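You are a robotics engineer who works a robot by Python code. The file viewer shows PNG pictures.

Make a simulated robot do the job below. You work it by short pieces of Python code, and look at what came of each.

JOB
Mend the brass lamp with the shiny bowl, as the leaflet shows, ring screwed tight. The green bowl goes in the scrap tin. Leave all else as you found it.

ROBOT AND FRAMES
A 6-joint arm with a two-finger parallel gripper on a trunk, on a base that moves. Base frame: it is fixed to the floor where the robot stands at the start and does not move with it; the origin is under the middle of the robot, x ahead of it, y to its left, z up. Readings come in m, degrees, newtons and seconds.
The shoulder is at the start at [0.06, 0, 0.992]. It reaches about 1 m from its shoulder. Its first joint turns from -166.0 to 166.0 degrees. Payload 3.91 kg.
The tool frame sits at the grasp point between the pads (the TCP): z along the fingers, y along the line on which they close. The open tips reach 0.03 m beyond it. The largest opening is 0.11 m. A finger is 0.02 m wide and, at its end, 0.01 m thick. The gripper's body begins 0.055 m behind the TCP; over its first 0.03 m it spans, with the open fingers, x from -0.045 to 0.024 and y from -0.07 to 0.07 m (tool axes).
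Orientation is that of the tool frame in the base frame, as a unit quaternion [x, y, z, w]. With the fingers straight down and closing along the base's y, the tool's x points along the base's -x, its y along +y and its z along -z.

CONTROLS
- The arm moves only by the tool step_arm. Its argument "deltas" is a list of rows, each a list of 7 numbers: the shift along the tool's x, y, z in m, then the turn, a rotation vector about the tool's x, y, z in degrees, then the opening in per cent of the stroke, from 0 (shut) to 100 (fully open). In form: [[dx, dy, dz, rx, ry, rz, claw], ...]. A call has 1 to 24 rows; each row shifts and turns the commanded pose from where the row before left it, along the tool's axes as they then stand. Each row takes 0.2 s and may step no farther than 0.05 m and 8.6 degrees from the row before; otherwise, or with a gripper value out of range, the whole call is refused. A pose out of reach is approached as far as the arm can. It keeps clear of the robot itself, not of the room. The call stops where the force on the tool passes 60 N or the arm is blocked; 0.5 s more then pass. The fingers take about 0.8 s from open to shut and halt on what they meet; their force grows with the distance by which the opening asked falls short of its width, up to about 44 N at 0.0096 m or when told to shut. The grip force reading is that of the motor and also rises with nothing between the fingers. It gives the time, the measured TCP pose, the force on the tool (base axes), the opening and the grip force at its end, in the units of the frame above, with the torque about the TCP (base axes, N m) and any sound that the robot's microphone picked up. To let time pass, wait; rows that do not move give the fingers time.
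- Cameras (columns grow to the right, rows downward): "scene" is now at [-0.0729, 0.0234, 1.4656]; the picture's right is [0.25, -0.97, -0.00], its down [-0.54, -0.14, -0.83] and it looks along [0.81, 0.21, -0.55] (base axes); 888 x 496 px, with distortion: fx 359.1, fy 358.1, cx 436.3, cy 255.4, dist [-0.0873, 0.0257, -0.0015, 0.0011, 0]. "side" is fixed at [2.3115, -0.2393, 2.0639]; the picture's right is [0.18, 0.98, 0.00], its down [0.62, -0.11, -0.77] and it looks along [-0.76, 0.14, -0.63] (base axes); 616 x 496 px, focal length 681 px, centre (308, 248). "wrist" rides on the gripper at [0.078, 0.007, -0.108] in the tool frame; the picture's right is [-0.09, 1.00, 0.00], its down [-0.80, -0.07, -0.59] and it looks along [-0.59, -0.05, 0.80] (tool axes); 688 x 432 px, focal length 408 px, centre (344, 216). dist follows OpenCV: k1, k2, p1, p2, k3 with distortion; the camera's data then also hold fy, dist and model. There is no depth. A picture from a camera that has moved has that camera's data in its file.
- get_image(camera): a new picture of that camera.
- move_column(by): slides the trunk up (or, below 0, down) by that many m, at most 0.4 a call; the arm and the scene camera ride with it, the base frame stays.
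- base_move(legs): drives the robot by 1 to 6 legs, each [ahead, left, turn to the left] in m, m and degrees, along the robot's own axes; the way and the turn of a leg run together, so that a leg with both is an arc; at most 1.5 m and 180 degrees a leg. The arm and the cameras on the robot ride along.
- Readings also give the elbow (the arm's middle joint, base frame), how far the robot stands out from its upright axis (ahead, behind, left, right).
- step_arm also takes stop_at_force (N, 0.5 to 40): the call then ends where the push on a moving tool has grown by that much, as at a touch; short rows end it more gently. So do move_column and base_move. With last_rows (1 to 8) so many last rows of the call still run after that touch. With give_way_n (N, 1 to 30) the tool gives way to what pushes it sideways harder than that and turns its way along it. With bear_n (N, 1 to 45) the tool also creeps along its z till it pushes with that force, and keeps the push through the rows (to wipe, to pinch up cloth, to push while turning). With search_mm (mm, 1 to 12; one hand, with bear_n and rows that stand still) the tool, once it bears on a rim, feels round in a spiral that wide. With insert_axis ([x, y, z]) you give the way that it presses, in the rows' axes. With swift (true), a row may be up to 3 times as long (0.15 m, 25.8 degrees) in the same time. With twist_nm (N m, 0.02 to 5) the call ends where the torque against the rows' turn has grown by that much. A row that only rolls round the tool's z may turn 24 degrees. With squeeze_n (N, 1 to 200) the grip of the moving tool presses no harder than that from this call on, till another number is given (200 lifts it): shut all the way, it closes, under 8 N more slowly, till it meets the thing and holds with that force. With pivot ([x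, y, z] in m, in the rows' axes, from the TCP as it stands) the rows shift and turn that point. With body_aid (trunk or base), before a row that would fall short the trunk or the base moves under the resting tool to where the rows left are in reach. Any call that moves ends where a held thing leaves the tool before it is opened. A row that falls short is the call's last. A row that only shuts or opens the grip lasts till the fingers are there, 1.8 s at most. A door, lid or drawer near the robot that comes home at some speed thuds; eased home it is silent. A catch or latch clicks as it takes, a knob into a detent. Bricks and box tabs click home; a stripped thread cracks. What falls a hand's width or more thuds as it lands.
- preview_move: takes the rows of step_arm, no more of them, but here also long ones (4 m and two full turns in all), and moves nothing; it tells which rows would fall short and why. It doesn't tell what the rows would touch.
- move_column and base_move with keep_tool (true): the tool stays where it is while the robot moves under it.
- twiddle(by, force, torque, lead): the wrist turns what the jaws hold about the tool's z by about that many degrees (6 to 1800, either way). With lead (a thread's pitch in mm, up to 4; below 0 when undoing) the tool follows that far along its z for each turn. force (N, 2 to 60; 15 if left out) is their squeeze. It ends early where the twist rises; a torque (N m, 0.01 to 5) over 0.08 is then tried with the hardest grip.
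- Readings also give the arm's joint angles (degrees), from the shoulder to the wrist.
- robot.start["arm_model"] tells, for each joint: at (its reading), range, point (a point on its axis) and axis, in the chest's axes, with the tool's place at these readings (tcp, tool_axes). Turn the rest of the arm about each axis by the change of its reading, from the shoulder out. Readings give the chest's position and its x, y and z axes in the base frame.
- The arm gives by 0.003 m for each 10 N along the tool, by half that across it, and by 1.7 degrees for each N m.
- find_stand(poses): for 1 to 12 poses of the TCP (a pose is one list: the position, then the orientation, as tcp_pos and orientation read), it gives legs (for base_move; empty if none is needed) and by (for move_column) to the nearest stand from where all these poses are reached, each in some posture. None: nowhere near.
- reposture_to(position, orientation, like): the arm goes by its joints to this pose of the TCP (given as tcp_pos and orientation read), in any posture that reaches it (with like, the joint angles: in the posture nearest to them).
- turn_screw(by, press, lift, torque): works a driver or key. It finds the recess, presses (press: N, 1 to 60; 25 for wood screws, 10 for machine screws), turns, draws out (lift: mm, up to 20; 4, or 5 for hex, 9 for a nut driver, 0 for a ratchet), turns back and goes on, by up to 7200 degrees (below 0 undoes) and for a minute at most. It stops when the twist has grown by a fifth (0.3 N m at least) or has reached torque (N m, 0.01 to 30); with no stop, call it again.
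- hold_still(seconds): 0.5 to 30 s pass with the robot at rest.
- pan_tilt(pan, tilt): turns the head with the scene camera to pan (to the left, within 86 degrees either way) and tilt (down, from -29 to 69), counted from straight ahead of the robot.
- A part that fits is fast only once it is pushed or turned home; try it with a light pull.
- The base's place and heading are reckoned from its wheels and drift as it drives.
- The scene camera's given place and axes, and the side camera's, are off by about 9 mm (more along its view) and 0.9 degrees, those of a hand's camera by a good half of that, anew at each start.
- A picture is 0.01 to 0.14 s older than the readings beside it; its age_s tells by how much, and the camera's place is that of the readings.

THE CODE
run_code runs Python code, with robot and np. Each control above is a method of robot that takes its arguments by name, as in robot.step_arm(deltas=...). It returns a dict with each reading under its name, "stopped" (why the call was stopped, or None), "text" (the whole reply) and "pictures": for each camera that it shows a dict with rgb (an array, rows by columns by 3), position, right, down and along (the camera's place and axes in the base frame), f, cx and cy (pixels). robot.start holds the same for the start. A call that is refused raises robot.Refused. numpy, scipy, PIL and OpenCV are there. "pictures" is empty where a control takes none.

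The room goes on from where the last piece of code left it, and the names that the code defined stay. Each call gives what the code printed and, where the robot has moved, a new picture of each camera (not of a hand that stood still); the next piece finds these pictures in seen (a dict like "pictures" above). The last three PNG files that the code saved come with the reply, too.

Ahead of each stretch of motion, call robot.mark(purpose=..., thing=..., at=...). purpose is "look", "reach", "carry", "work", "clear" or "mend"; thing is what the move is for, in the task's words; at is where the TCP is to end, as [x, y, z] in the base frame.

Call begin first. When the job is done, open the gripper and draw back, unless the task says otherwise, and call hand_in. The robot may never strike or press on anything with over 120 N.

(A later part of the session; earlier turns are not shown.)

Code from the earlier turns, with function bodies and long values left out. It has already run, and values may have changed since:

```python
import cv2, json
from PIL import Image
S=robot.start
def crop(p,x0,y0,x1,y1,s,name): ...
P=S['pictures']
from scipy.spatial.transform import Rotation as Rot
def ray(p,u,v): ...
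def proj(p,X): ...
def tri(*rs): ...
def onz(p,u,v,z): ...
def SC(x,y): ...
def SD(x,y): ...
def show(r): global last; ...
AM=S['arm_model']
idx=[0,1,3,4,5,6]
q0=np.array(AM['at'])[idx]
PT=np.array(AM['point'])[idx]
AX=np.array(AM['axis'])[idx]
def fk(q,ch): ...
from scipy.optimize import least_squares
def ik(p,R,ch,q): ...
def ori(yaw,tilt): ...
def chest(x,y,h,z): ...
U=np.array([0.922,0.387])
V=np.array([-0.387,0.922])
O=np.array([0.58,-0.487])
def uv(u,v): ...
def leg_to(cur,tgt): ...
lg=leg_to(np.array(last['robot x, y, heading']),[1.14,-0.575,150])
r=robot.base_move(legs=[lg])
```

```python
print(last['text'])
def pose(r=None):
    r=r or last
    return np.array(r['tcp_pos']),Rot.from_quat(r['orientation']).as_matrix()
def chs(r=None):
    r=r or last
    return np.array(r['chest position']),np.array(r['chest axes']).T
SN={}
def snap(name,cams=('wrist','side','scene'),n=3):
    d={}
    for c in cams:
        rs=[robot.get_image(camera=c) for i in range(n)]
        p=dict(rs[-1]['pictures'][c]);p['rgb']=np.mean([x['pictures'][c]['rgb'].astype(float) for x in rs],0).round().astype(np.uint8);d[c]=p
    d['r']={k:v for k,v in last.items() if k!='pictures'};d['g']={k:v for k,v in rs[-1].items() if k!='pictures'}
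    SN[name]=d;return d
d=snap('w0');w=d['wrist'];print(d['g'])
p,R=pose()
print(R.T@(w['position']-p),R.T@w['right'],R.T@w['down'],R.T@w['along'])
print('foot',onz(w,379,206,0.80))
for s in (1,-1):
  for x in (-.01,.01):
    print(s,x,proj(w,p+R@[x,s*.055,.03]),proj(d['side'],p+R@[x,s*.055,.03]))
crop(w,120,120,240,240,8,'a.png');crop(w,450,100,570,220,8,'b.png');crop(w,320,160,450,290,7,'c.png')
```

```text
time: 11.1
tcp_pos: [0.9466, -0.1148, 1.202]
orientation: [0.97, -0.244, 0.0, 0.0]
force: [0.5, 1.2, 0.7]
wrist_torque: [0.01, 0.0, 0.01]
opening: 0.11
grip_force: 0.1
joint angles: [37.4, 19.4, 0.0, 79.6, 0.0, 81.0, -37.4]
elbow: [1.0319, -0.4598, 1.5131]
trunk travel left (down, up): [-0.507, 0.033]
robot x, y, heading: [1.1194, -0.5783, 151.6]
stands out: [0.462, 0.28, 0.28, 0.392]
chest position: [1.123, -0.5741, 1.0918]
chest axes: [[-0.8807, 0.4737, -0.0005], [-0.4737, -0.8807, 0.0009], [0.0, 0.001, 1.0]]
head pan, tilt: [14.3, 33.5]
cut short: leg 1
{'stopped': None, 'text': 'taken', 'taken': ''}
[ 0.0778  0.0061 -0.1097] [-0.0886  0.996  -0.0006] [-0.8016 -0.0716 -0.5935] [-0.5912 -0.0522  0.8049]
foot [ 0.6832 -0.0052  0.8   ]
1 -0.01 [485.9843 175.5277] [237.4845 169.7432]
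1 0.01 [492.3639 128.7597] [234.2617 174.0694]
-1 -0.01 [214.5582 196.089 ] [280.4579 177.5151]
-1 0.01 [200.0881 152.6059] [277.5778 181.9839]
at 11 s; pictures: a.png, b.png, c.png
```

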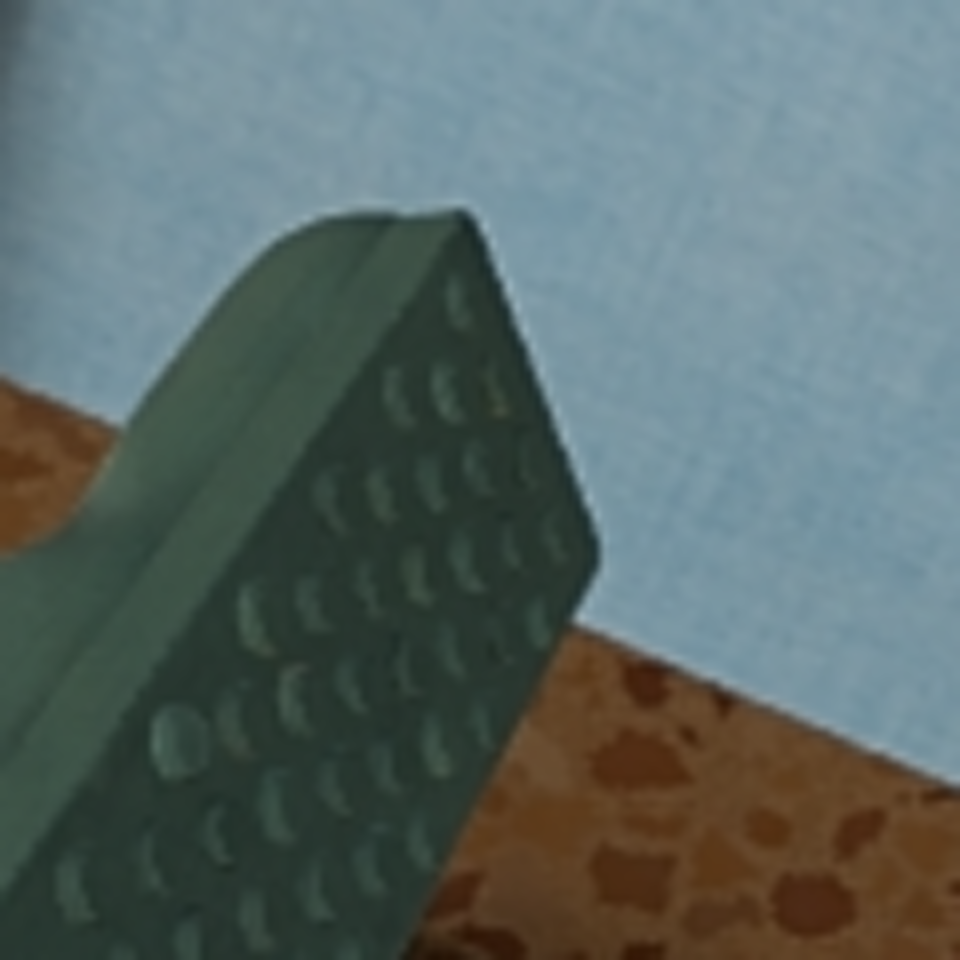

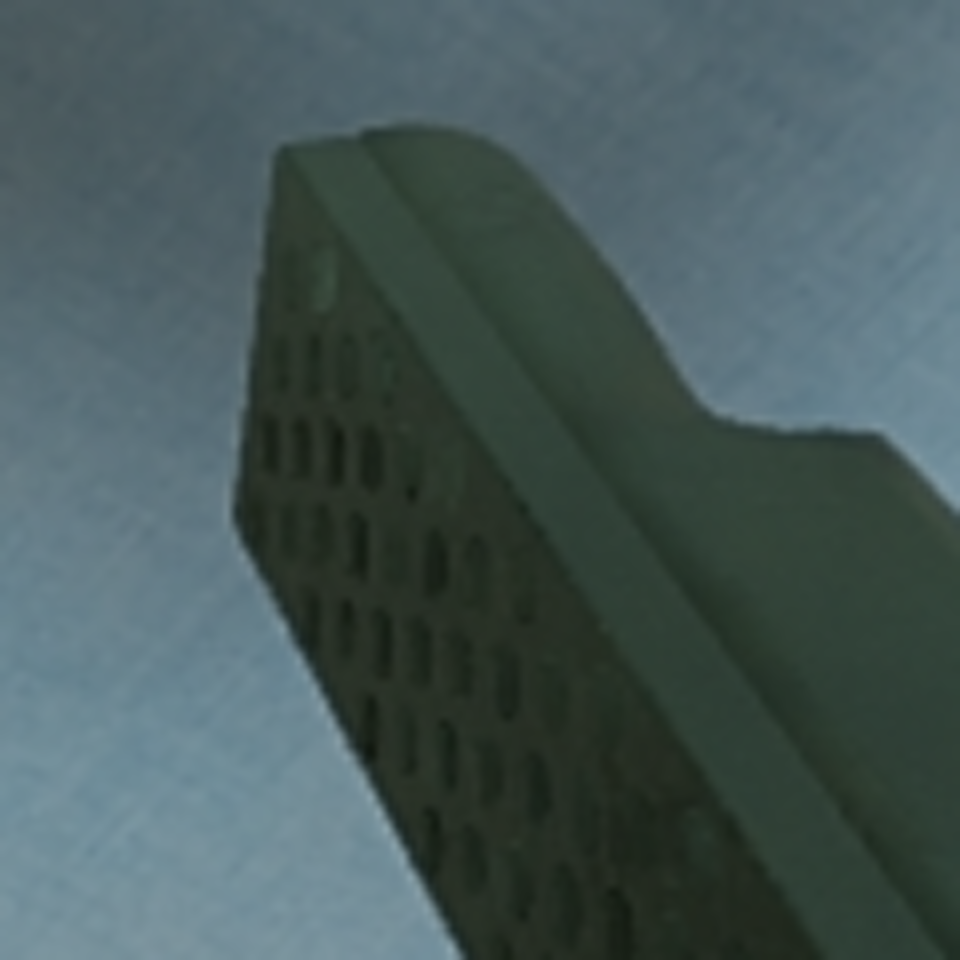

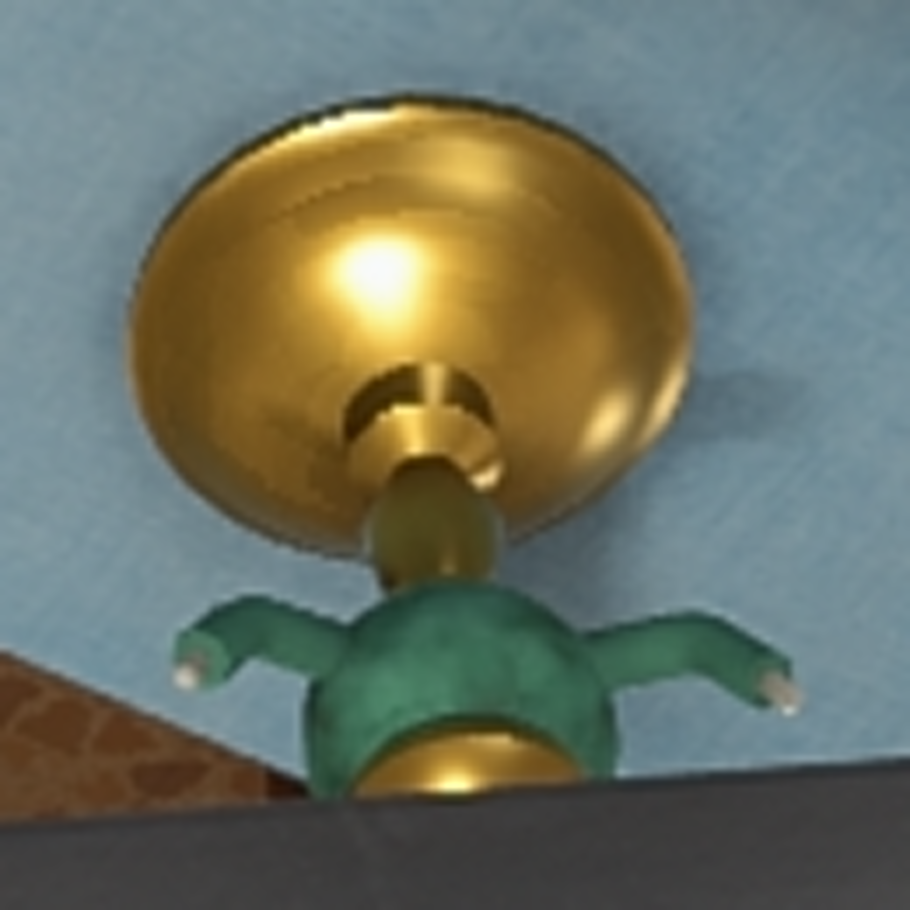

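```python
from scipy.spatial.transform import Slerp
CP=np.array([0.078,0.007,-0.108])
def camR(w):
    M=np.stack([w['right'],w['down'],w['along']],1);u,_,vt=np.linalg.svd(M);return u@vt
CR=Rot.from_matrix([pose(S)[1].T@camR(P['wrist']),pose()[1].T@camR(SN['w0']['wrist'])]).mean().as_matrix()
def tool_from_cam(w):
    R=camR(w)@CR.T;return np.array(w['position'])-R@CP,R
def now():
    return tool_from_cam(robot.get_image(camera='wrist')['pictures']['wrist'])
cmd={'p':None,'R':None,'g':100.}
cmd['p'],cmd['R']=now()
def rows_for(wps,step=0.04,ang=7.5):
    p,R,g=cmd['p'].copy(),cmd['R'].copy(),cmd['g'];rows=[];tr=[]
    for wp in wps:
        p1=np.array(wp[0],float);R1=R if wp[1] is None else wp[1];g1=g if wp[2] is None else wp[2]
        st=wp[3] if len(wp)>3 else step
        rv=Rot.from_matrix(R.T@R1).as_rotvec()
        n=max(1,int(np.ceil(np.linalg.norm(p1-p)/st-1e-6)),int(np.ceil(np.degrees(np.linalg.norm(rv))/ang-1e-6)))
        pa,Ra,ga=p.copy(),R.copy(),g
        for i in range(1,n+1):
            pn=pa+(p1-pa)*i/n;Rn=Ra@Rot.from_rotvec(rv*i/n).as_matrix();g=ga+(g1-ga)*i/n
            rows.append([*map(float,R.T@(pn-p)),*map(float,np.degrees(Rot.from_matrix(R.T@Rn).as_rotvec())),float(g)]);p,R=pn,Rn;tr.append((p,R))
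    return rows,(p,R,g),tr
def joints(r=None): return np.array((r or last)['joint angles'])[idx]
def check(wps,**k):
    rows,_,tr=rows_for(wps,**k);q=joints();out=[]
    for p,R in tr:
        q,e=ik(p,R,chs(),q);out.append(np.r_[q,e])
    out=np.array(out);print(len(rows),'rows; min',out.min(0).round(0),'max',out.max(0).round(0),'maxstep',np.abs(np.diff(np.vstack([np.r_[joints(),0],out]),axis=0)).max(0).round(0));return out
def go(wps,step=0.04,ang=7.5,quiet=False,**kw):
    rows,(p,R,g),_=rows_for(wps,step,ang)
    for i in range(0,len(rows),24):
        r=robot.step_arm(deltas=rows[i:i+24],**kw)
        if r['stopped']: break
    show(r);pn,Rn=now()
    if r['stopped']: cmd.update(p=pn,R=Rn,g=g)
    else: cmd.update(p=p,R=R,g=g)
    print('  cam-tcp',pn,'err mm',((pn-p)*1000).round(2),'deg',np.degrees(Rot.from_matrix(Rn@R.T).as_rotvec()).round(2))
    return r
robot.mark(purpose='reach',thing='ring',at=[0.683,-0.005,1.095])
go([([0.80,-0.035,1.16],ori(-14,90),70)]);snap('w1')
go([([0.725,-0.012,1.135],ori(-8,90),55)]);snap('w2')
Image.fromarray(SN['w1']['wrist']['rgb']).save('a.png')
```

```text
{'stopped': None, 'time': 13.2, 'tcp_pos': [0.798, -0.0374, 1.1592], 'orientation': [0.993, -0.122, -0.001, 0.003], 'force': [-0.5, -0.1, -0.5], 'wrist_torque': [0.01, 0.06, -0.02], 'opening': 0.0768, 'grip_force': 0.1, 'joint angles': [27.2, 37.5, 0.0, 60.1, 0.1, 82.5, -41.6], 'robot x, y, heading': [1.1194, -0.5783, 151.6]}
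joints allow a turn about the tool's z of [210.0, -130.0]
  cam-tcp [ 0.7996 -0.0372  1.1595] err mm [-0.37 -2.24 -0.49] deg [-0.22  0.08  0.07]
{'stopped': None, 'time': 14.3, 'tcp_pos': [0.724, -0.0123, 1.1341], 'orientation': [0.997, -0.073, 0.001, 0.001], 'force': [-0.3, -0.5, 0.8], 'wrist_torque': [-0.05, 0.01, -0.01], 'opening': 0.0612, 'grip_force': 0.1, 'joint angles': [22.8, 46.5, 0.0, 48.9, 0.0, 84.6, -42.8], 'robot x, y, heading': [1.1194, -0.5783, 151.6]}
joints allow a turn about the tool's z of [210.0, -130.0]
  cam-tcp [ 0.7238 -0.012   1.1341] err mm [-1.24  0.02 -0.85] deg [-0.   -0.04 -0.17]
at 14 s; pictures: scene, wrist, side, a.png
```

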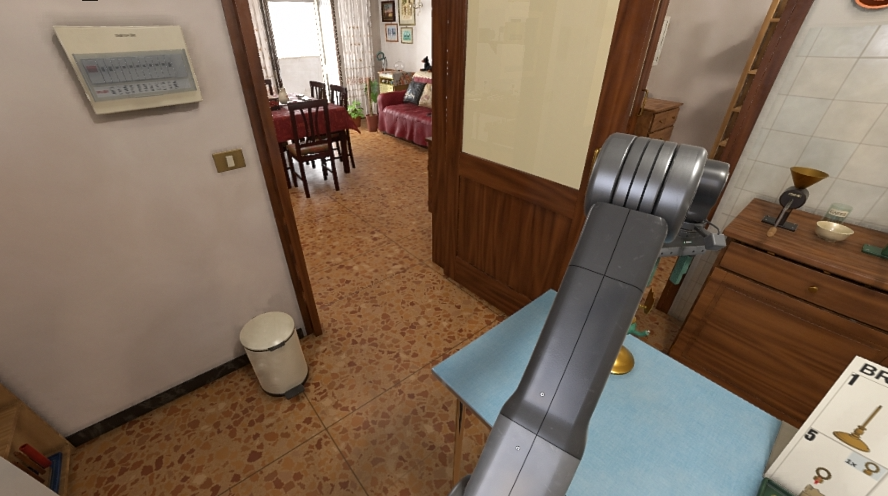

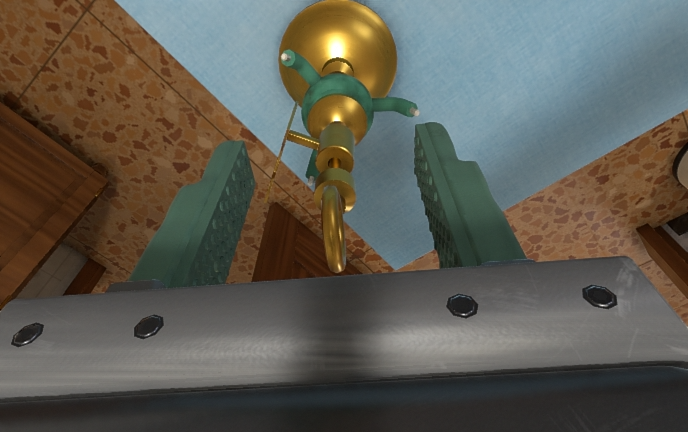

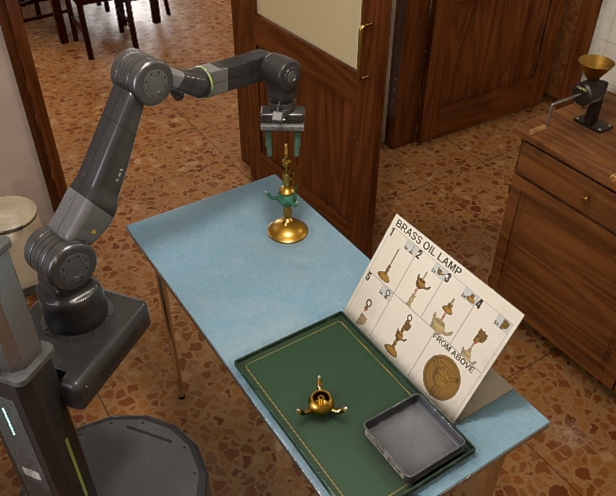

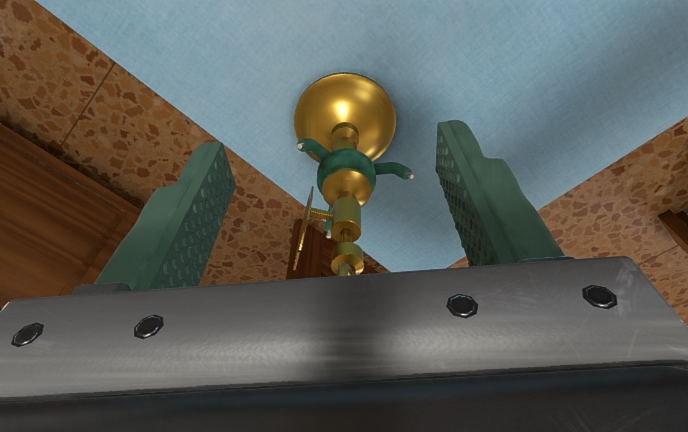

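```python
for n in ['w0','w1','w2']:
    r=SN[n]['r'];print(n,r['tcp_pos'],tool_from_cam(SN[n]['wrist'])[0],fk(joints(r),chs(r))[0],r['chest position'],r['chest axes'][0],SN[n]['scene']['position'],SN[n]['scene']['along'])
print(seen['wrist']['position'],SN['w2']['wrist']['position'])
crop(SN['w2']['wrist'],260,130,380,280,8,'a.png');crop(SN['w2']['wrist'],265,0,435,150,7,'b.png');crop(SN['w1']['wrist'],280,130,430,280,8,'c.png')
```

```text
w0 [0.9466, -0.1148, 1.202] [ 0.9468 -0.1139  1.2037] [ 0.9468 -0.1157  1.2034] [1.123, -0.5741, 1.0918] [-0.8807, 0.4737, -0.0005] [ 1.1764 -0.6299  1.5657] [-0.8093  0.201  -0.552 ]
w1 [0.798, -0.0374, 1.1592] [ 0.7996 -0.0372  1.1595] [ 0.7987 -0.0384  1.1609] [1.1225, -0.5738, 1.0918] [-0.8807, 0.4737, -0.0011] [ 1.1756 -0.6294  1.5658] [-0.809   0.2008 -0.5525]
w2 [0.724, -0.0123, 1.1341] [ 0.7238 -0.012   1.1341] [ 0.7223 -0.014   1.1344] [1.1211, -0.5735, 1.0914] [-0.8806, 0.4738, -0.0016] [ 1.1749 -0.629   1.5658] [-0.8087  0.2007 -0.5529]
[ 0.7999 -0.03    1.2422] [ 0.7999 -0.03    1.2422]
at 14 s; pictures: a.png, b.png, c.png
```

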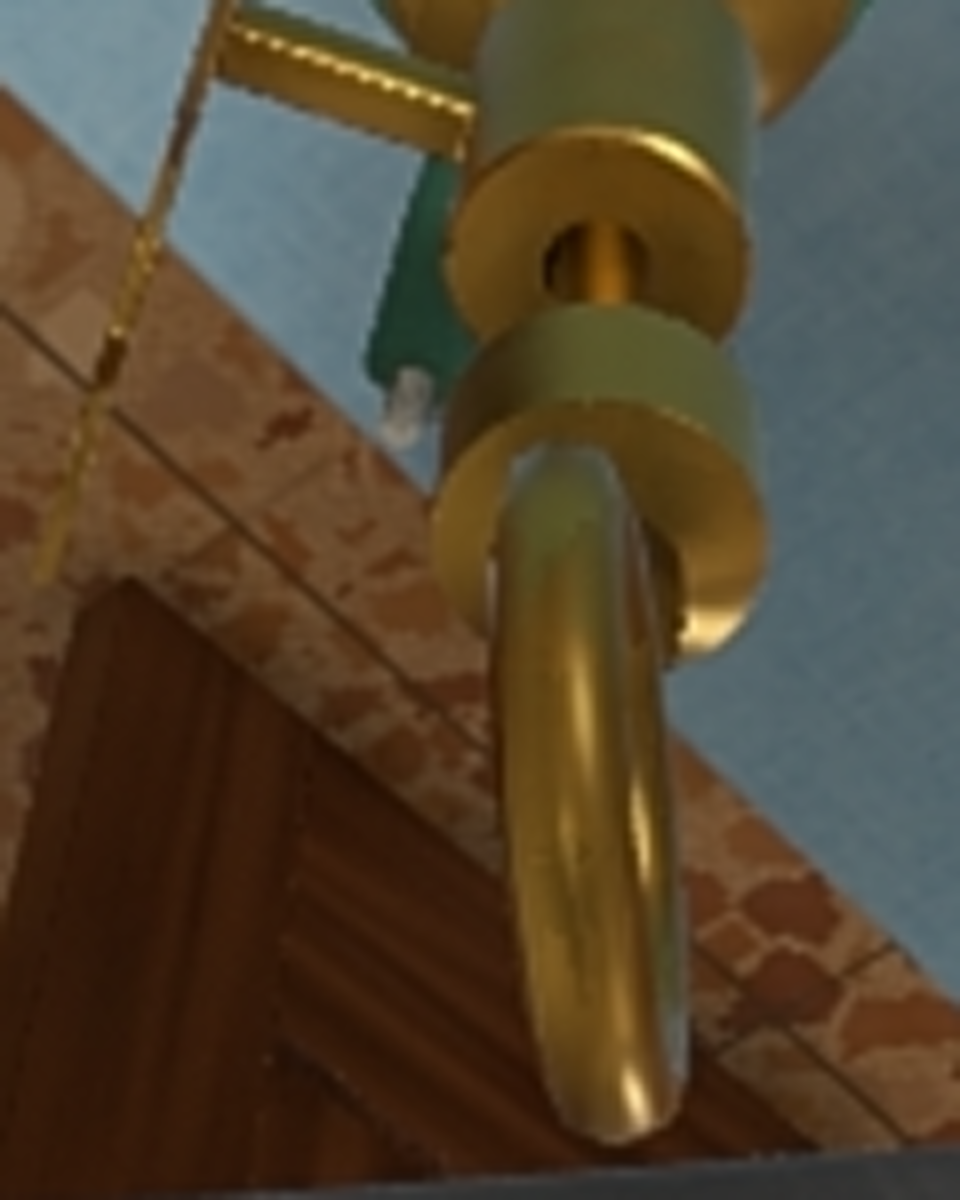

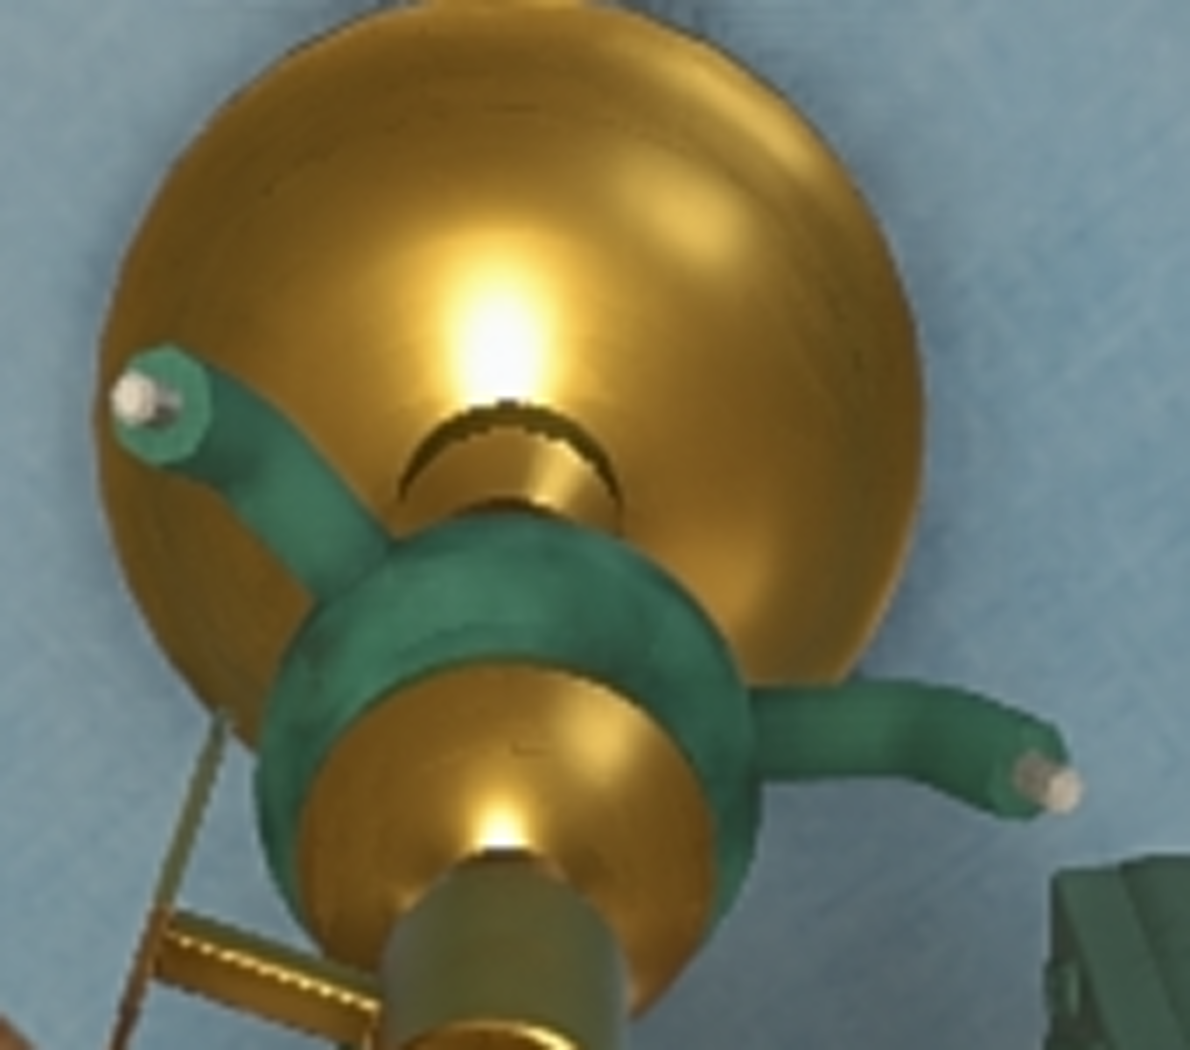

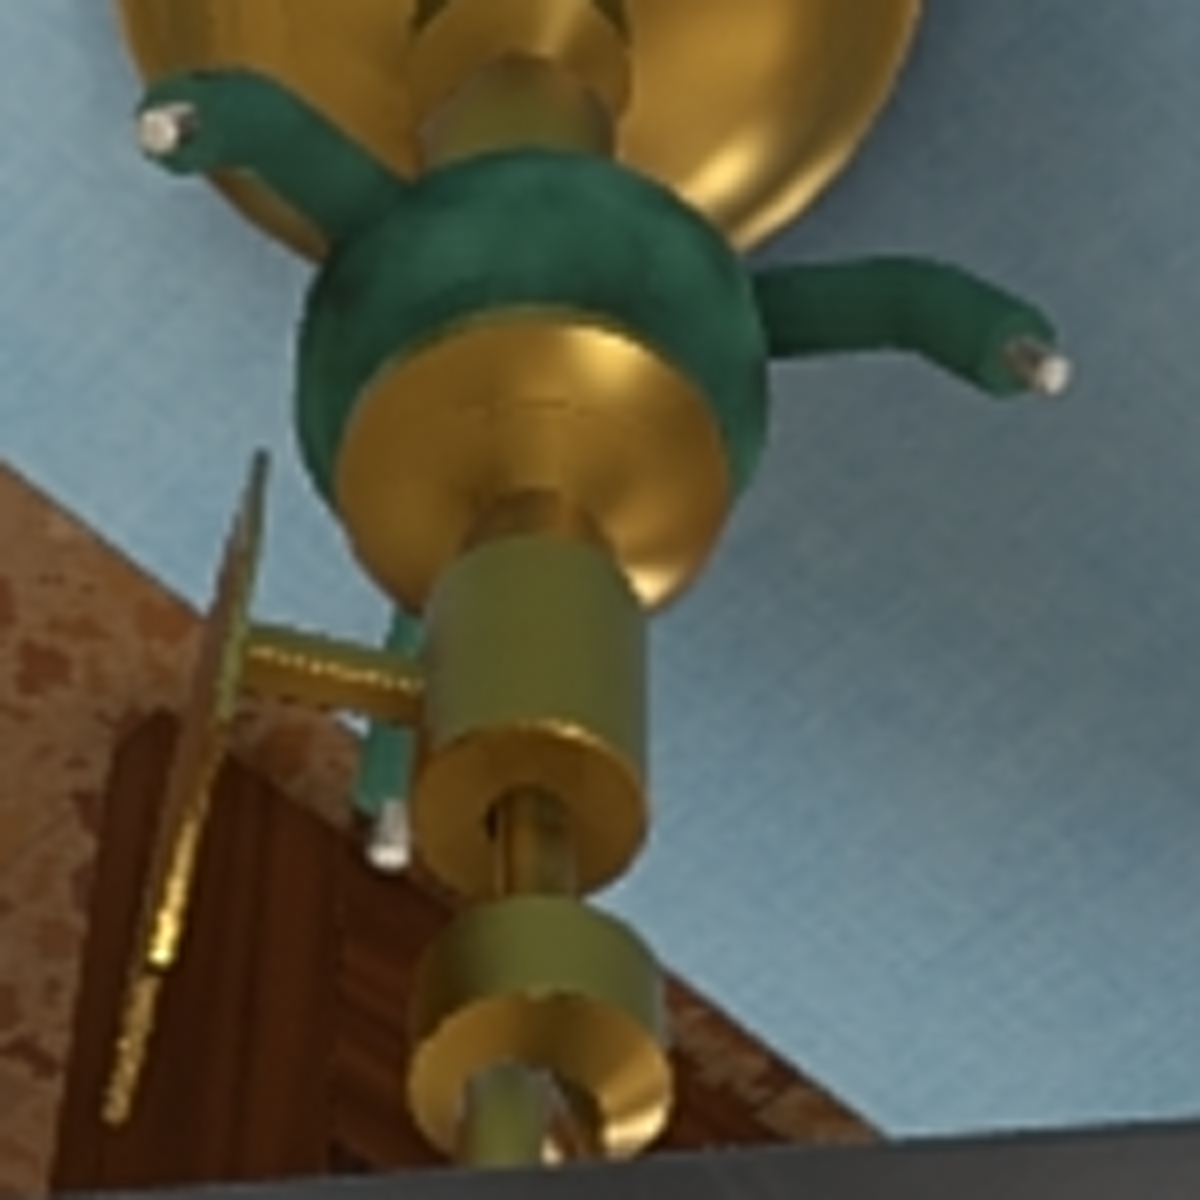

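```python
def up(p,x0,y0,x1,y1,s,gam=1.0):
    im=p['rgb'] if isinstance(p,dict) else p
    c=cv2.resize(np.ascontiguousarray(im[y0:y1,x0:x1]),None,fx=s,fy=s,interpolation=cv2.INTER_CUBIC)
    return (255*(c/255.)**gam).astype(np.uint8)
a=np.hstack([up(SN['w1']['wrist'],190,110,250,200,10,.6),up(SN['w1']['wrist'],420,110,480,200,10,.6)])
b=np.hstack([up(SN['w2']['wrist'],210,110,270,200,10,.6),up(SN['w2']['wrist'],400,110,460,200,10,.6)])
Image.fromarray(a).save('a.png');Image.fromarray(b).save('b.png')
Image.fromarray(up(SN['w0']['wrist'],0,100,688,432,2,.6)).save('c.png')
```

```text
at 14 s; pictures: a.png, b.png, c.png
```

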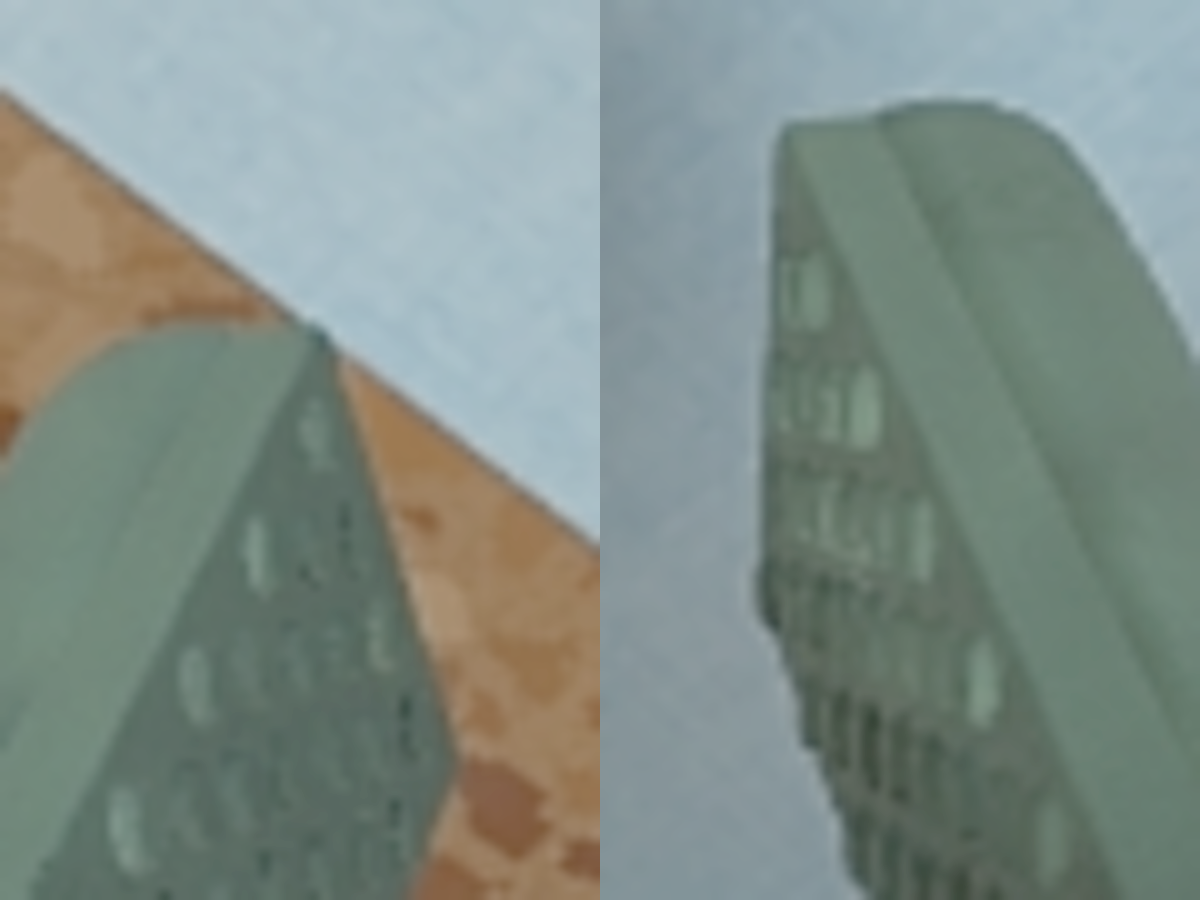

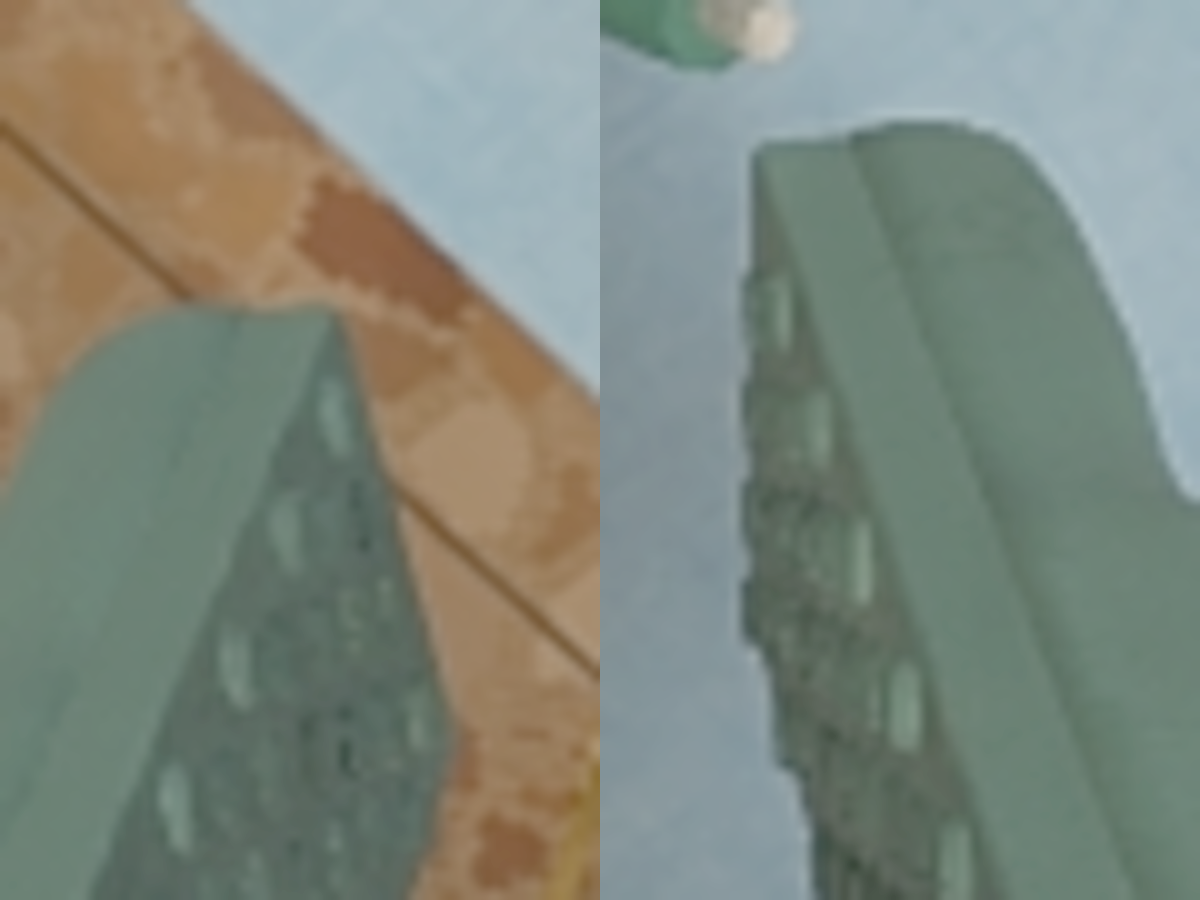

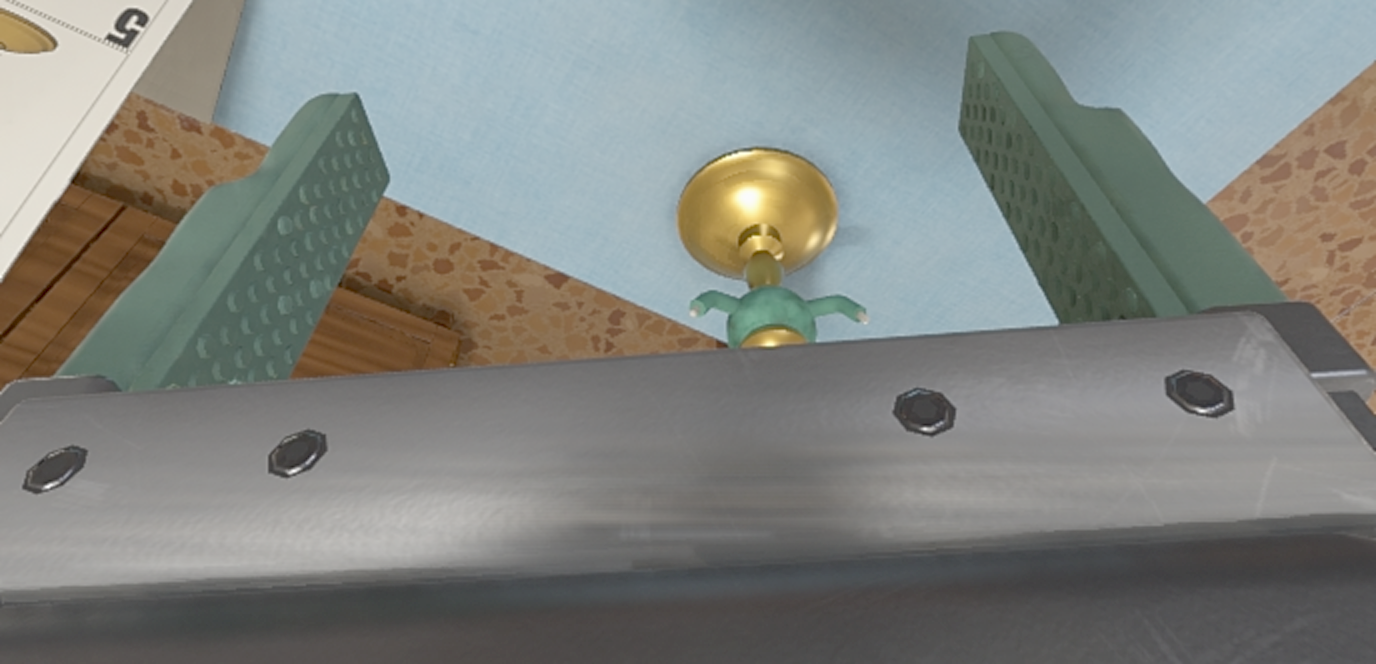

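```python
def px(x0,y0,s,pts): return np.array(pts,float).reshape(-1,2)/s+[x0-.5,y0-.5]
F0=407.6;C0=np.array([343.5,215.5])
FING=[(0.11,px(120,120,8,[(468,208),(603,555)]),px(450,100,8,[(278,145),(233,512)])),
(0.077,px(190,110,10,[(325,322),(460,760)]),px(360,110,10,[(780,124),(760,585)])),
(0.0608,px(210,110,10,[(340,303),(455,745)]),px(340,110,10,[(757,143),(753,600)]))]
SCR=px(0,100,2,[(55,469),(297,453),(924.5,411.5),(1199.5,393)])
CIRC={('w2','slv'):px(260,130,8,[(600,126),(500,162),(447,265),(470,325),(700,165),(748,265),(730,335)]),
('w2','nut'):px(260,130,8,[(600,399),(490,440),(433,535),(470,620),(710,438),(768,545),(730,638)]),
('w2','nutb'):px(260,130,8,[(600,303),(500,338),(700,333)]),
('w2','foot'):px(265,0,7,[(95,400),(925,400),(200,130),(810,130),(300,47),(700,42),(150,630),(870,635)]),
('w2','lid'):px(265,0,7,[(505,664),(298,865),(717,870),(355,725),(660,725),(330,970),(670,985)]),
('w1','lid'):px(280,130,8,[(535,313),(338,485),(728,480),(400,360),(670,360),(385,590),(680,585)]),
('w1','slv'):px(280,130,8,[(530,720),(413,810),(647,815),(450,745),(615,748),(610,885),(455,890)]),
('w1','nut'):px(280,130,8,[(540,990),(410,1085),(673,1090),(450,1018),(635,1020),(440,1145),(645,1148)]),
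('w1','nutb'):px(280,130,8,[(535,897)]),('w1','slvb'):px(280,130,8,[(535,530)]),('w2','slvb'):px(265,0,7,[(500,850)]),
('w0','foot'):px(320,160,7,[(128,345),(693,325),(410,103),(230,165),(600,155),(220,505),(620,470)])}
PTS={'wk1':{'w2':px(265,0,7,(133,396))[0],'w1':px(280,130,8,(158,131))[0],'w0':px(320,160,7,(186,676))[0]},
'wk2':{'w2':px(265,0,7,(1063,792))[0],'w1':px(280,130,8,(1050,373))[0],'w0':px(320,160,7,(792,700))[0]},
'wk3':{'w2':px(260,130,8,(398,428))[0],'w1':px(280,130,8,(388,853))[0]}}
def tool_of(n):
    a,Ra=tool_from_cam(SN[n]['wrist']);b,Rb=pose(SN[n]['r'])
    return (a+b)/2,Rot.from_matrix([Ra,Rb]).mean().as_matrix()
CAL={'p':CP.copy(),'R':CR.copy(),'f':F0}
def mkcam(p,R,cal=None,rgb=None):
    cal=cal or CAL;M=R@cal['R']
    return {'position':p+R@cal['p'],'right':M[:,0],'down':M[:,1],'along':M[:,2],'f':cal['f'],'cx':C0[0],'cy':C0[1],'M':M,'rgb':rgb}
def pj(c,X):
    x=(np.atleast_2d(X)-c['position'])@c['M'];return x[:,:2]/x[:,2:]*c['f']+C0
def bz(c,uv_,z):
    d=np.c_[(np.atleast_2d(uv_)-C0)/c['f'],np.ones(len(np.atleast_2d(uv_)))]@c['M'].T
    t=(z-c['position'][2])/d[:,2];return c['position']+d*t[:,None],t
def floor_matches(a,b,z=0.0,N=60):
    ca=mkcam(*tool_of(a));cb=mkcam(*tool_of(b));A=SN[a]['wrist']['rgb'];B=SN[b]['wrist']['rgb']
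    q=np.float32([[200,100],[500,100],[500,250],[200,250]]);H=cv2.getPerspectiveTransform(q,pj(cb,bz(ca,q,z)[0]).astype(np.float32))
    Bw=cv2.warpPerspective(B,H,(688,432),flags=cv2.INTER_CUBIC|cv2.WARP_INVERSE_MAP)
    def mk(I):
        I=I.astype(int);m=(I[...,0]>I[...,2]+25) if z<.3 else ((I[...,2]>I[...,0]+15)&(I[...,2]>I[...,1]+3)&(I[...,2]>70))
        return cv2.erode(m.astype(np.uint8),np.ones((25,25),np.uint8),borderValue=0)
    def hp(I):
        g=cv2.cvtColor(I,cv2.COLOR_RGB2GRAY).astype(np.float32);return np.clip(128+(g/(cv2.GaussianBlur(g,(0,0),6)+1)-1)*(400 if z<.3 else 2000),0,255).astype(np.uint8)
    ga,gb=hp(A),hp(Bw);pa=cv2.goodFeaturesToTrack(ga,N*2,0.03,16,mask=mk(A)&mk(Bw))
    if pa is None or len(pa)<8: return np.zeros((0,2)),np.zeros((0,2))
    pb,st,er=cv2.calcOpticalFlowPyrLK(ga,gb,pa,None,winSize=(21,21),maxLevel=2)
    pa,pb=pa[st[:,0]>0],pb[st[:,0]>0];_,inl=cv2.findHomography(pa,pb,cv2.RANSAC,0.5);k=inl[:,0]>0
    return pa[k][:N,0].astype(float),cv2.perspectiveTransform(pb[k],H)[:N,0].astype(float)
FM={(a,b,'floor'):floor_matches(a,b) for a,b in [('w0','w1'),('w1','w2'),('w0','w2')]}
FM.update({(a,b,'table'):floor_matches(a,b,0.79) for a,b in [('w1','w2')]})
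print({k:len(v[0]) for k,v in FM.items()})
def solve(par,fun):
    ks=list(par);sz=[np.size(par[k]) for k in ks];o=np.cumsum([0]+sz)
    un=lambda x:{k:x[o[i]:o[i+1]] for i,k in enumerate(ks)}
    s=least_squares(lambda x:np.concatenate([np.ravel(v) for v in fun(un(x))]),np.concatenate([np.ravel(par[k]) for k in ks]).astype(float),x_scale='jac',loss='soft_l1',f_scale=2)
    cov=np.linalg.pinv(s.jac.T@s.jac,rcond=1e-15);print('rms',np.sqrt(np.mean(s.fun**2)),len(s.fun))
    return un(s.x),un(np.sqrt(np.diag(cov)))
def BA(views,extra=None,xpar={}):
    T0={n:tool_of(n) for n in views}
    par={'cp':CP,'cr':np.zeros(3),'f':[F0],'fing':[0.01,0.03,0.0],'scr':[0.024,-0.065,0.045,0.026],'floor':[0.],'table':[0.79],'ax':[0.683,-0.005],'foot':[0.8,0.055],'nut':[1.05,0.011],'nutb':[1.04],'slvb':[.97],
     'lid':[0.683,-0.005,.94,.02],'slv':[0.683,-0.005,1.0,.011],'wk1':[.74,.02,.95],'wk2':[.68,-.06,.95],'wk3':[.64,.04,.95]}
    par.update(xpar)
    for n in views: par[n]=np.zeros(6)
    def fun(x):
        cal={'p':x['cp'],'R':CR@Rot.from_rotvec(x['cr']).as_matrix(),'f':x['f'][0]}
        out=[(x['cp']-CP)/0.005,x['cr']/0.009,(x['f']-F0)/1.0,(x['fing']-[0.01,0.03,0])/[0.001,0.0007,0.0005],(x['table']-.79)/.03]
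        c=mkcam(np.zeros(3),np.eye(3),cal);hw,L,gp=x['fing']
        for op,l,r_ in FING:
            out+=[(pj(c,[[hw,-op/2-gp,L],[-hw,-op/2-gp,L]])-l)/0.5,(pj(c,[[hw,op/2+gp,L],[-hw,op/2+gp,L]])-r_)/0.5]
        a,b,y1,y2=x['scr'];out+=[(pj(c,[[a,-y1,b],[a,-y2,b],[a,y2,b],[a,y1,b]])-SCR)/0.7,(a-0.024)/0.002]
        cs={}
        for n in views:
            p,R=T0[n];cs[n]=mkcam(p+x[n][:3],Rot.from_rotvec(x[n][3:]).as_matrix()@R,cal);out+=[x[n][:3]/0.0006,x[n][3:]/0.002]
        for (a,b,k),(pa,pb) in FM.items():
            if len(pa)>=12 and a in cs and b in cs: out.append((pj(cs[b],bz(cs[a],pa,x[k][0])[0])-pb)/0.3)
        for (n,k),q in CIRC.items():
            if n not in cs: continue
            cc={'foot':np.r_[x['ax'],x['foot']],'nut':np.r_[x['ax'],x['nut']],'nutb':np.r_[x['ax'],x['nutb'],x['nut'][1]],'slvb':np.r_[x['slv'][:2],x['slvb'],x['slv'][3]]}.get(k,x.get(k))
            X,t=bz(cs[n],q,cc[2]);out.append((np.linalg.norm(X[:,:2]-cc[:2],axis=1)-cc[3])/t*F0/(1.0 if k=='foot' else 0.4))
        for k,ob in PTS.items():
            for n,q in ob.items():
                if n in cs: out.append((pj(cs[n],x[k])[0]-q)/0.4)
        if extra: out+=extra(x,cs)
        fun.cs=cs;fun.cal=cal
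        return out
    x,sg=solve(par,fun);fun(x)
    for k in x: print(k,x[k],'+-',sg[k])
    return x,fun.cs,fun.cal
X,CS,cal=BA(['w0','w1','w2'])
```

```text
{('w0', 'w1', 'floor'): 9, ('w1', 'w2', 'floor'): 43, ('w0', 'w2', 'floor'): 11, ('w1', 'w2', 'table'): 33}
rms 1.7016540295426672 293
cp [ 0.0744  0.0115 -0.1064] +- [0.0007 0.0003 0.001 ]
cr [-0.0152 -0.0033  0.0096] +- [0.0035 0.0017 0.001 ]
f [407.8222] +- [0.9319]
fing [0.0096 0.03   0.001 ] +- [0.0001 0.0007 0.0002]
scr [ 0.0238 -0.0648  0.0455  0.025 ] +- [0.0007 0.001  0.0007 0.0004]
floor [0.0088] +- [0.0117]
table [0.8037] +- [0.0036]
ax [0.6685 0.0009] +- [0.0015 0.0007]
foot [0.806  0.0616] +- [0.004  0.0006]
nut [1.0499 0.012 ] +- [0.0019 0.0001]
nutb [1.0369] +- [0.002]
slvb [0.9427] +- [0.0033]
lid [0.667  0.0009 0.948  0.023 ] +- [0.0017 0.0008 0.0029 0.0002]
slv [0.6704 0.0011 1.013  0.012 ] +- [0.0016 0.0007 0.0023 0.0001]
wk1 [0.7246 0.024  0.9482] +- [0.0012 0.0009 0.0027]
wk2 [ 0.6608 -0.0597  0.9475] +- [0.0016 0.0006 0.0027]
wk3 [0.6212 0.0367 0.9492] +- [0.0029 0.0014 0.0042]
w0 [-0.0001 -0.      0.      0.0001  0.0004  0.0003] +- [0.0006 0.0005 0.0006 0.0018 0.0018 0.0018]
w1 [ 0.0003  0.0005  0.0005  0.0007 -0.0008 -0.0001] +- [0.0005 0.0005 0.0005 0.0012 0.0014 0.0014]
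w2 [-0.0002 -0.0005 -0.0005 -0.0009  0.0008 -0.0005] +- [0.0005 0.0005 0.0005 0.0012 0.0014 0.0014]
at 14 s; pictures: none, as the robot has not moved
```

```python
del CIRC[('w2','slvb')]
X,CS,cal=BA(['w0','w1','w2']);CAL.update(cal)
def ringpts(ax,zc,Rr,yaw,n=360):
    t=np.linspace(0,2*np.pi,n,endpoint=False);d=np.array([np.cos(np.radians(yaw)),np.sin(np.radians(yaw)),0])
    return np.r_[ax,zc]+Rr*(np.outer(np.cos(t),d)+np.outer(np.sin(t),[0,0,1]))
def rays(c,q):
    q=np.atleast_2d(q);d=np.c_[(q-C0)/c['f'],np.ones(len(q))]@c['M'].T;return d/np.linalg.norm(d,axis=1)[:,None]
def tor_res(c,q,ax,zc,Rr,rt,yaw):
    Pn=ringpts(ax,zc,Rr,yaw,1440)-c['position'];d=rays(c,q)
    return np.sqrt(np.maximum((Pn**2).sum(1)[None]-(d@Pn.T)**2,0)).min(1)-rt
q=px(260,130,8,[(560,440),(610,1143),(488,600),(500,800),(520,1000),(640,520),(668,700),(688,900),(690,1050)])
s,sg=solve({'a':[1.08,0.02,0.003,-8]},lambda x:[tor_res(CS['w2'],q,X['ax'],*x['a'])*4000]);print(s,sg)
for k in ['wk1','wk2','wk3']: d=X[k][:2]-X['ax'];print(np.degrees(np.arctan2(d[1],d[0])),np.linalg.norm(d))
e=bz(CS['w2'],np.vstack([px(260,130,8,[(42,580),(222,0)])]),1.02)[0];d=e[1]-e[0];print(e,np.degrees(np.arctan2(d[1],d[0]))+90)
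```

```text
rms 0.4768582252827446 292
cp [ 0.0741  0.0114 -0.1064] +- [0.0007 0.0003 0.001 ]
cr [-0.0141 -0.0034  0.0095] +- [0.0035 0.0017 0.001 ]
f [407.5464] +- [0.9248]
fing [0.0096 0.03   0.001 ] +- [0.0001 0.0007 0.0002]
scr [ 0.0236 -0.0648  0.0455  0.0249] +- [0.0007 0.001  0.0007 0.0004]
floor [0.0093] +- [0.0117]
table [0.8037] +- [0.0036]
ax [0.6686 0.0009] +- [0.0015 0.0007]
foot [0.8052 0.0617] +- [0.004  0.0006]
nut [1.0498 0.012 ] +- [0.0019 0.0001]
nutb [1.0368] +- [0.002]
slvb [0.9426] +- [0.0029]
lid [0.6672 0.0008 0.9479 0.023 ] +- [0.0017 0.0008 0.0029 0.0002]
slv [0.6695 0.0014 1.0114 0.0121] +- [0.0016 0.0007 0.0023 0.0001]
wk1 [0.7247 0.024  0.9479] +- [0.0012 0.0009 0.0027]
wk2 [ 0.661  -0.0598  0.9472] +- [0.0016 0.0006 0.0027]
wk3 [0.6214 0.0367 0.949 ] +- [0.0029 0.0014 0.0043]
w0 [-0.0001  0.      0.0001  0.0001  0.0005  0.0003] +- [0.0006 0.0005 0.0006 0.0018 0.0018 0.0018]
w1 [ 0.0003  0.0005  0.0005  0.0008 -0.0008 -0.0001] +- [0.0005 0.0005 0.0005 0.0012 0.0014 0.0014]
w2 [-0.0002 -0.0005 -0.0005 -0.001   0.0007 -0.0005] +- [0.0005 0.0005 0.0005 0.0013 0.0014 0.0014]
rms 0.7964953430996681 9
{'a': array([ 1.0775,  0.0185,  0.004 , -7.2235])} {'a': array([0.0003, 0.0003, 0.0002, 0.6329])}
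22.414875207545187 0.06067805786909937
-97.23035964262135 0.06115574467072317
142.8732131752801 0.05929167169748473
[[0.6568 0.0522 1.02  ]
 [0.7024 0.0211 1.02  ]] 55.74535272890033
at 14 s; pictures: none, as the robot has not moved
```

```python
robot.mark(purpose='reach',thing='ring',at=[0.669,0.001,1.089])
go([([0.690,-0.003,1.12],ori(-7.2,90),45),([0.6695,0.001,1.097],None,30)],step=0.025);snap('w3')
def overlay(n,c,items,box,s,name,gam=0.8,cam='wrist'):
    im=up(SN[n][cam],*box,s,gam).copy()
    for it in items:
        for u,v in (pj(c,it) if 'M' in c else np.atleast_2d(proj(c,it))):
            cv2.circle(im,(int(round((u+.5-box[0])*s)),int(round((v+.5-box[1])*s))),1,(255,0,0),-1)
    Image.fromarray(im).save(name)
def circ(x,y,z,r,n=48):
    t=np.linspace(0,2*np.pi,n,endpoint=False);return np.c_[x+r*np.cos(t),y+r*np.sin(t),np.full(n,z)]
c=mkcam(*tool_of('w3'))
overlay('w3',c,[circ(*X['ax'],*X['nut']),circ(*X['slv']),circ(*X['lid']),ringpts(X['ax'],1.0775,.0225,-7.2,60)],(250,20,400,220),6,'a.png')
```

```text
{'stopped': None, 'time': 15.6, 'tcp_pos': [0.6691, 0.0006, 1.096], 'orientation': [0.998, -0.063, 0.002, 0.003], 'force': [-0.8, 0.2, -0.8], 'wrist_torque': [0.0, 0.0, 0.02], 'opening': 0.0329, 'grip_force': 0.1, 'joint angles': [19.9, 54.2, 0.0, 40.7, 0.1, 85.4, -40.9], 'robot x, y, heading': [1.1194, -0.5783, 151.6]}
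joints allow a turn about the tool's z of [210.0, -130.0]
  cam-tcp [0.6695 0.0004 1.0957] err mm [ 0.03 -0.57 -1.28] deg [-0.26 -0.15 -0.15]
at 16 s; pictures: scene, wrist, side, a.png
```

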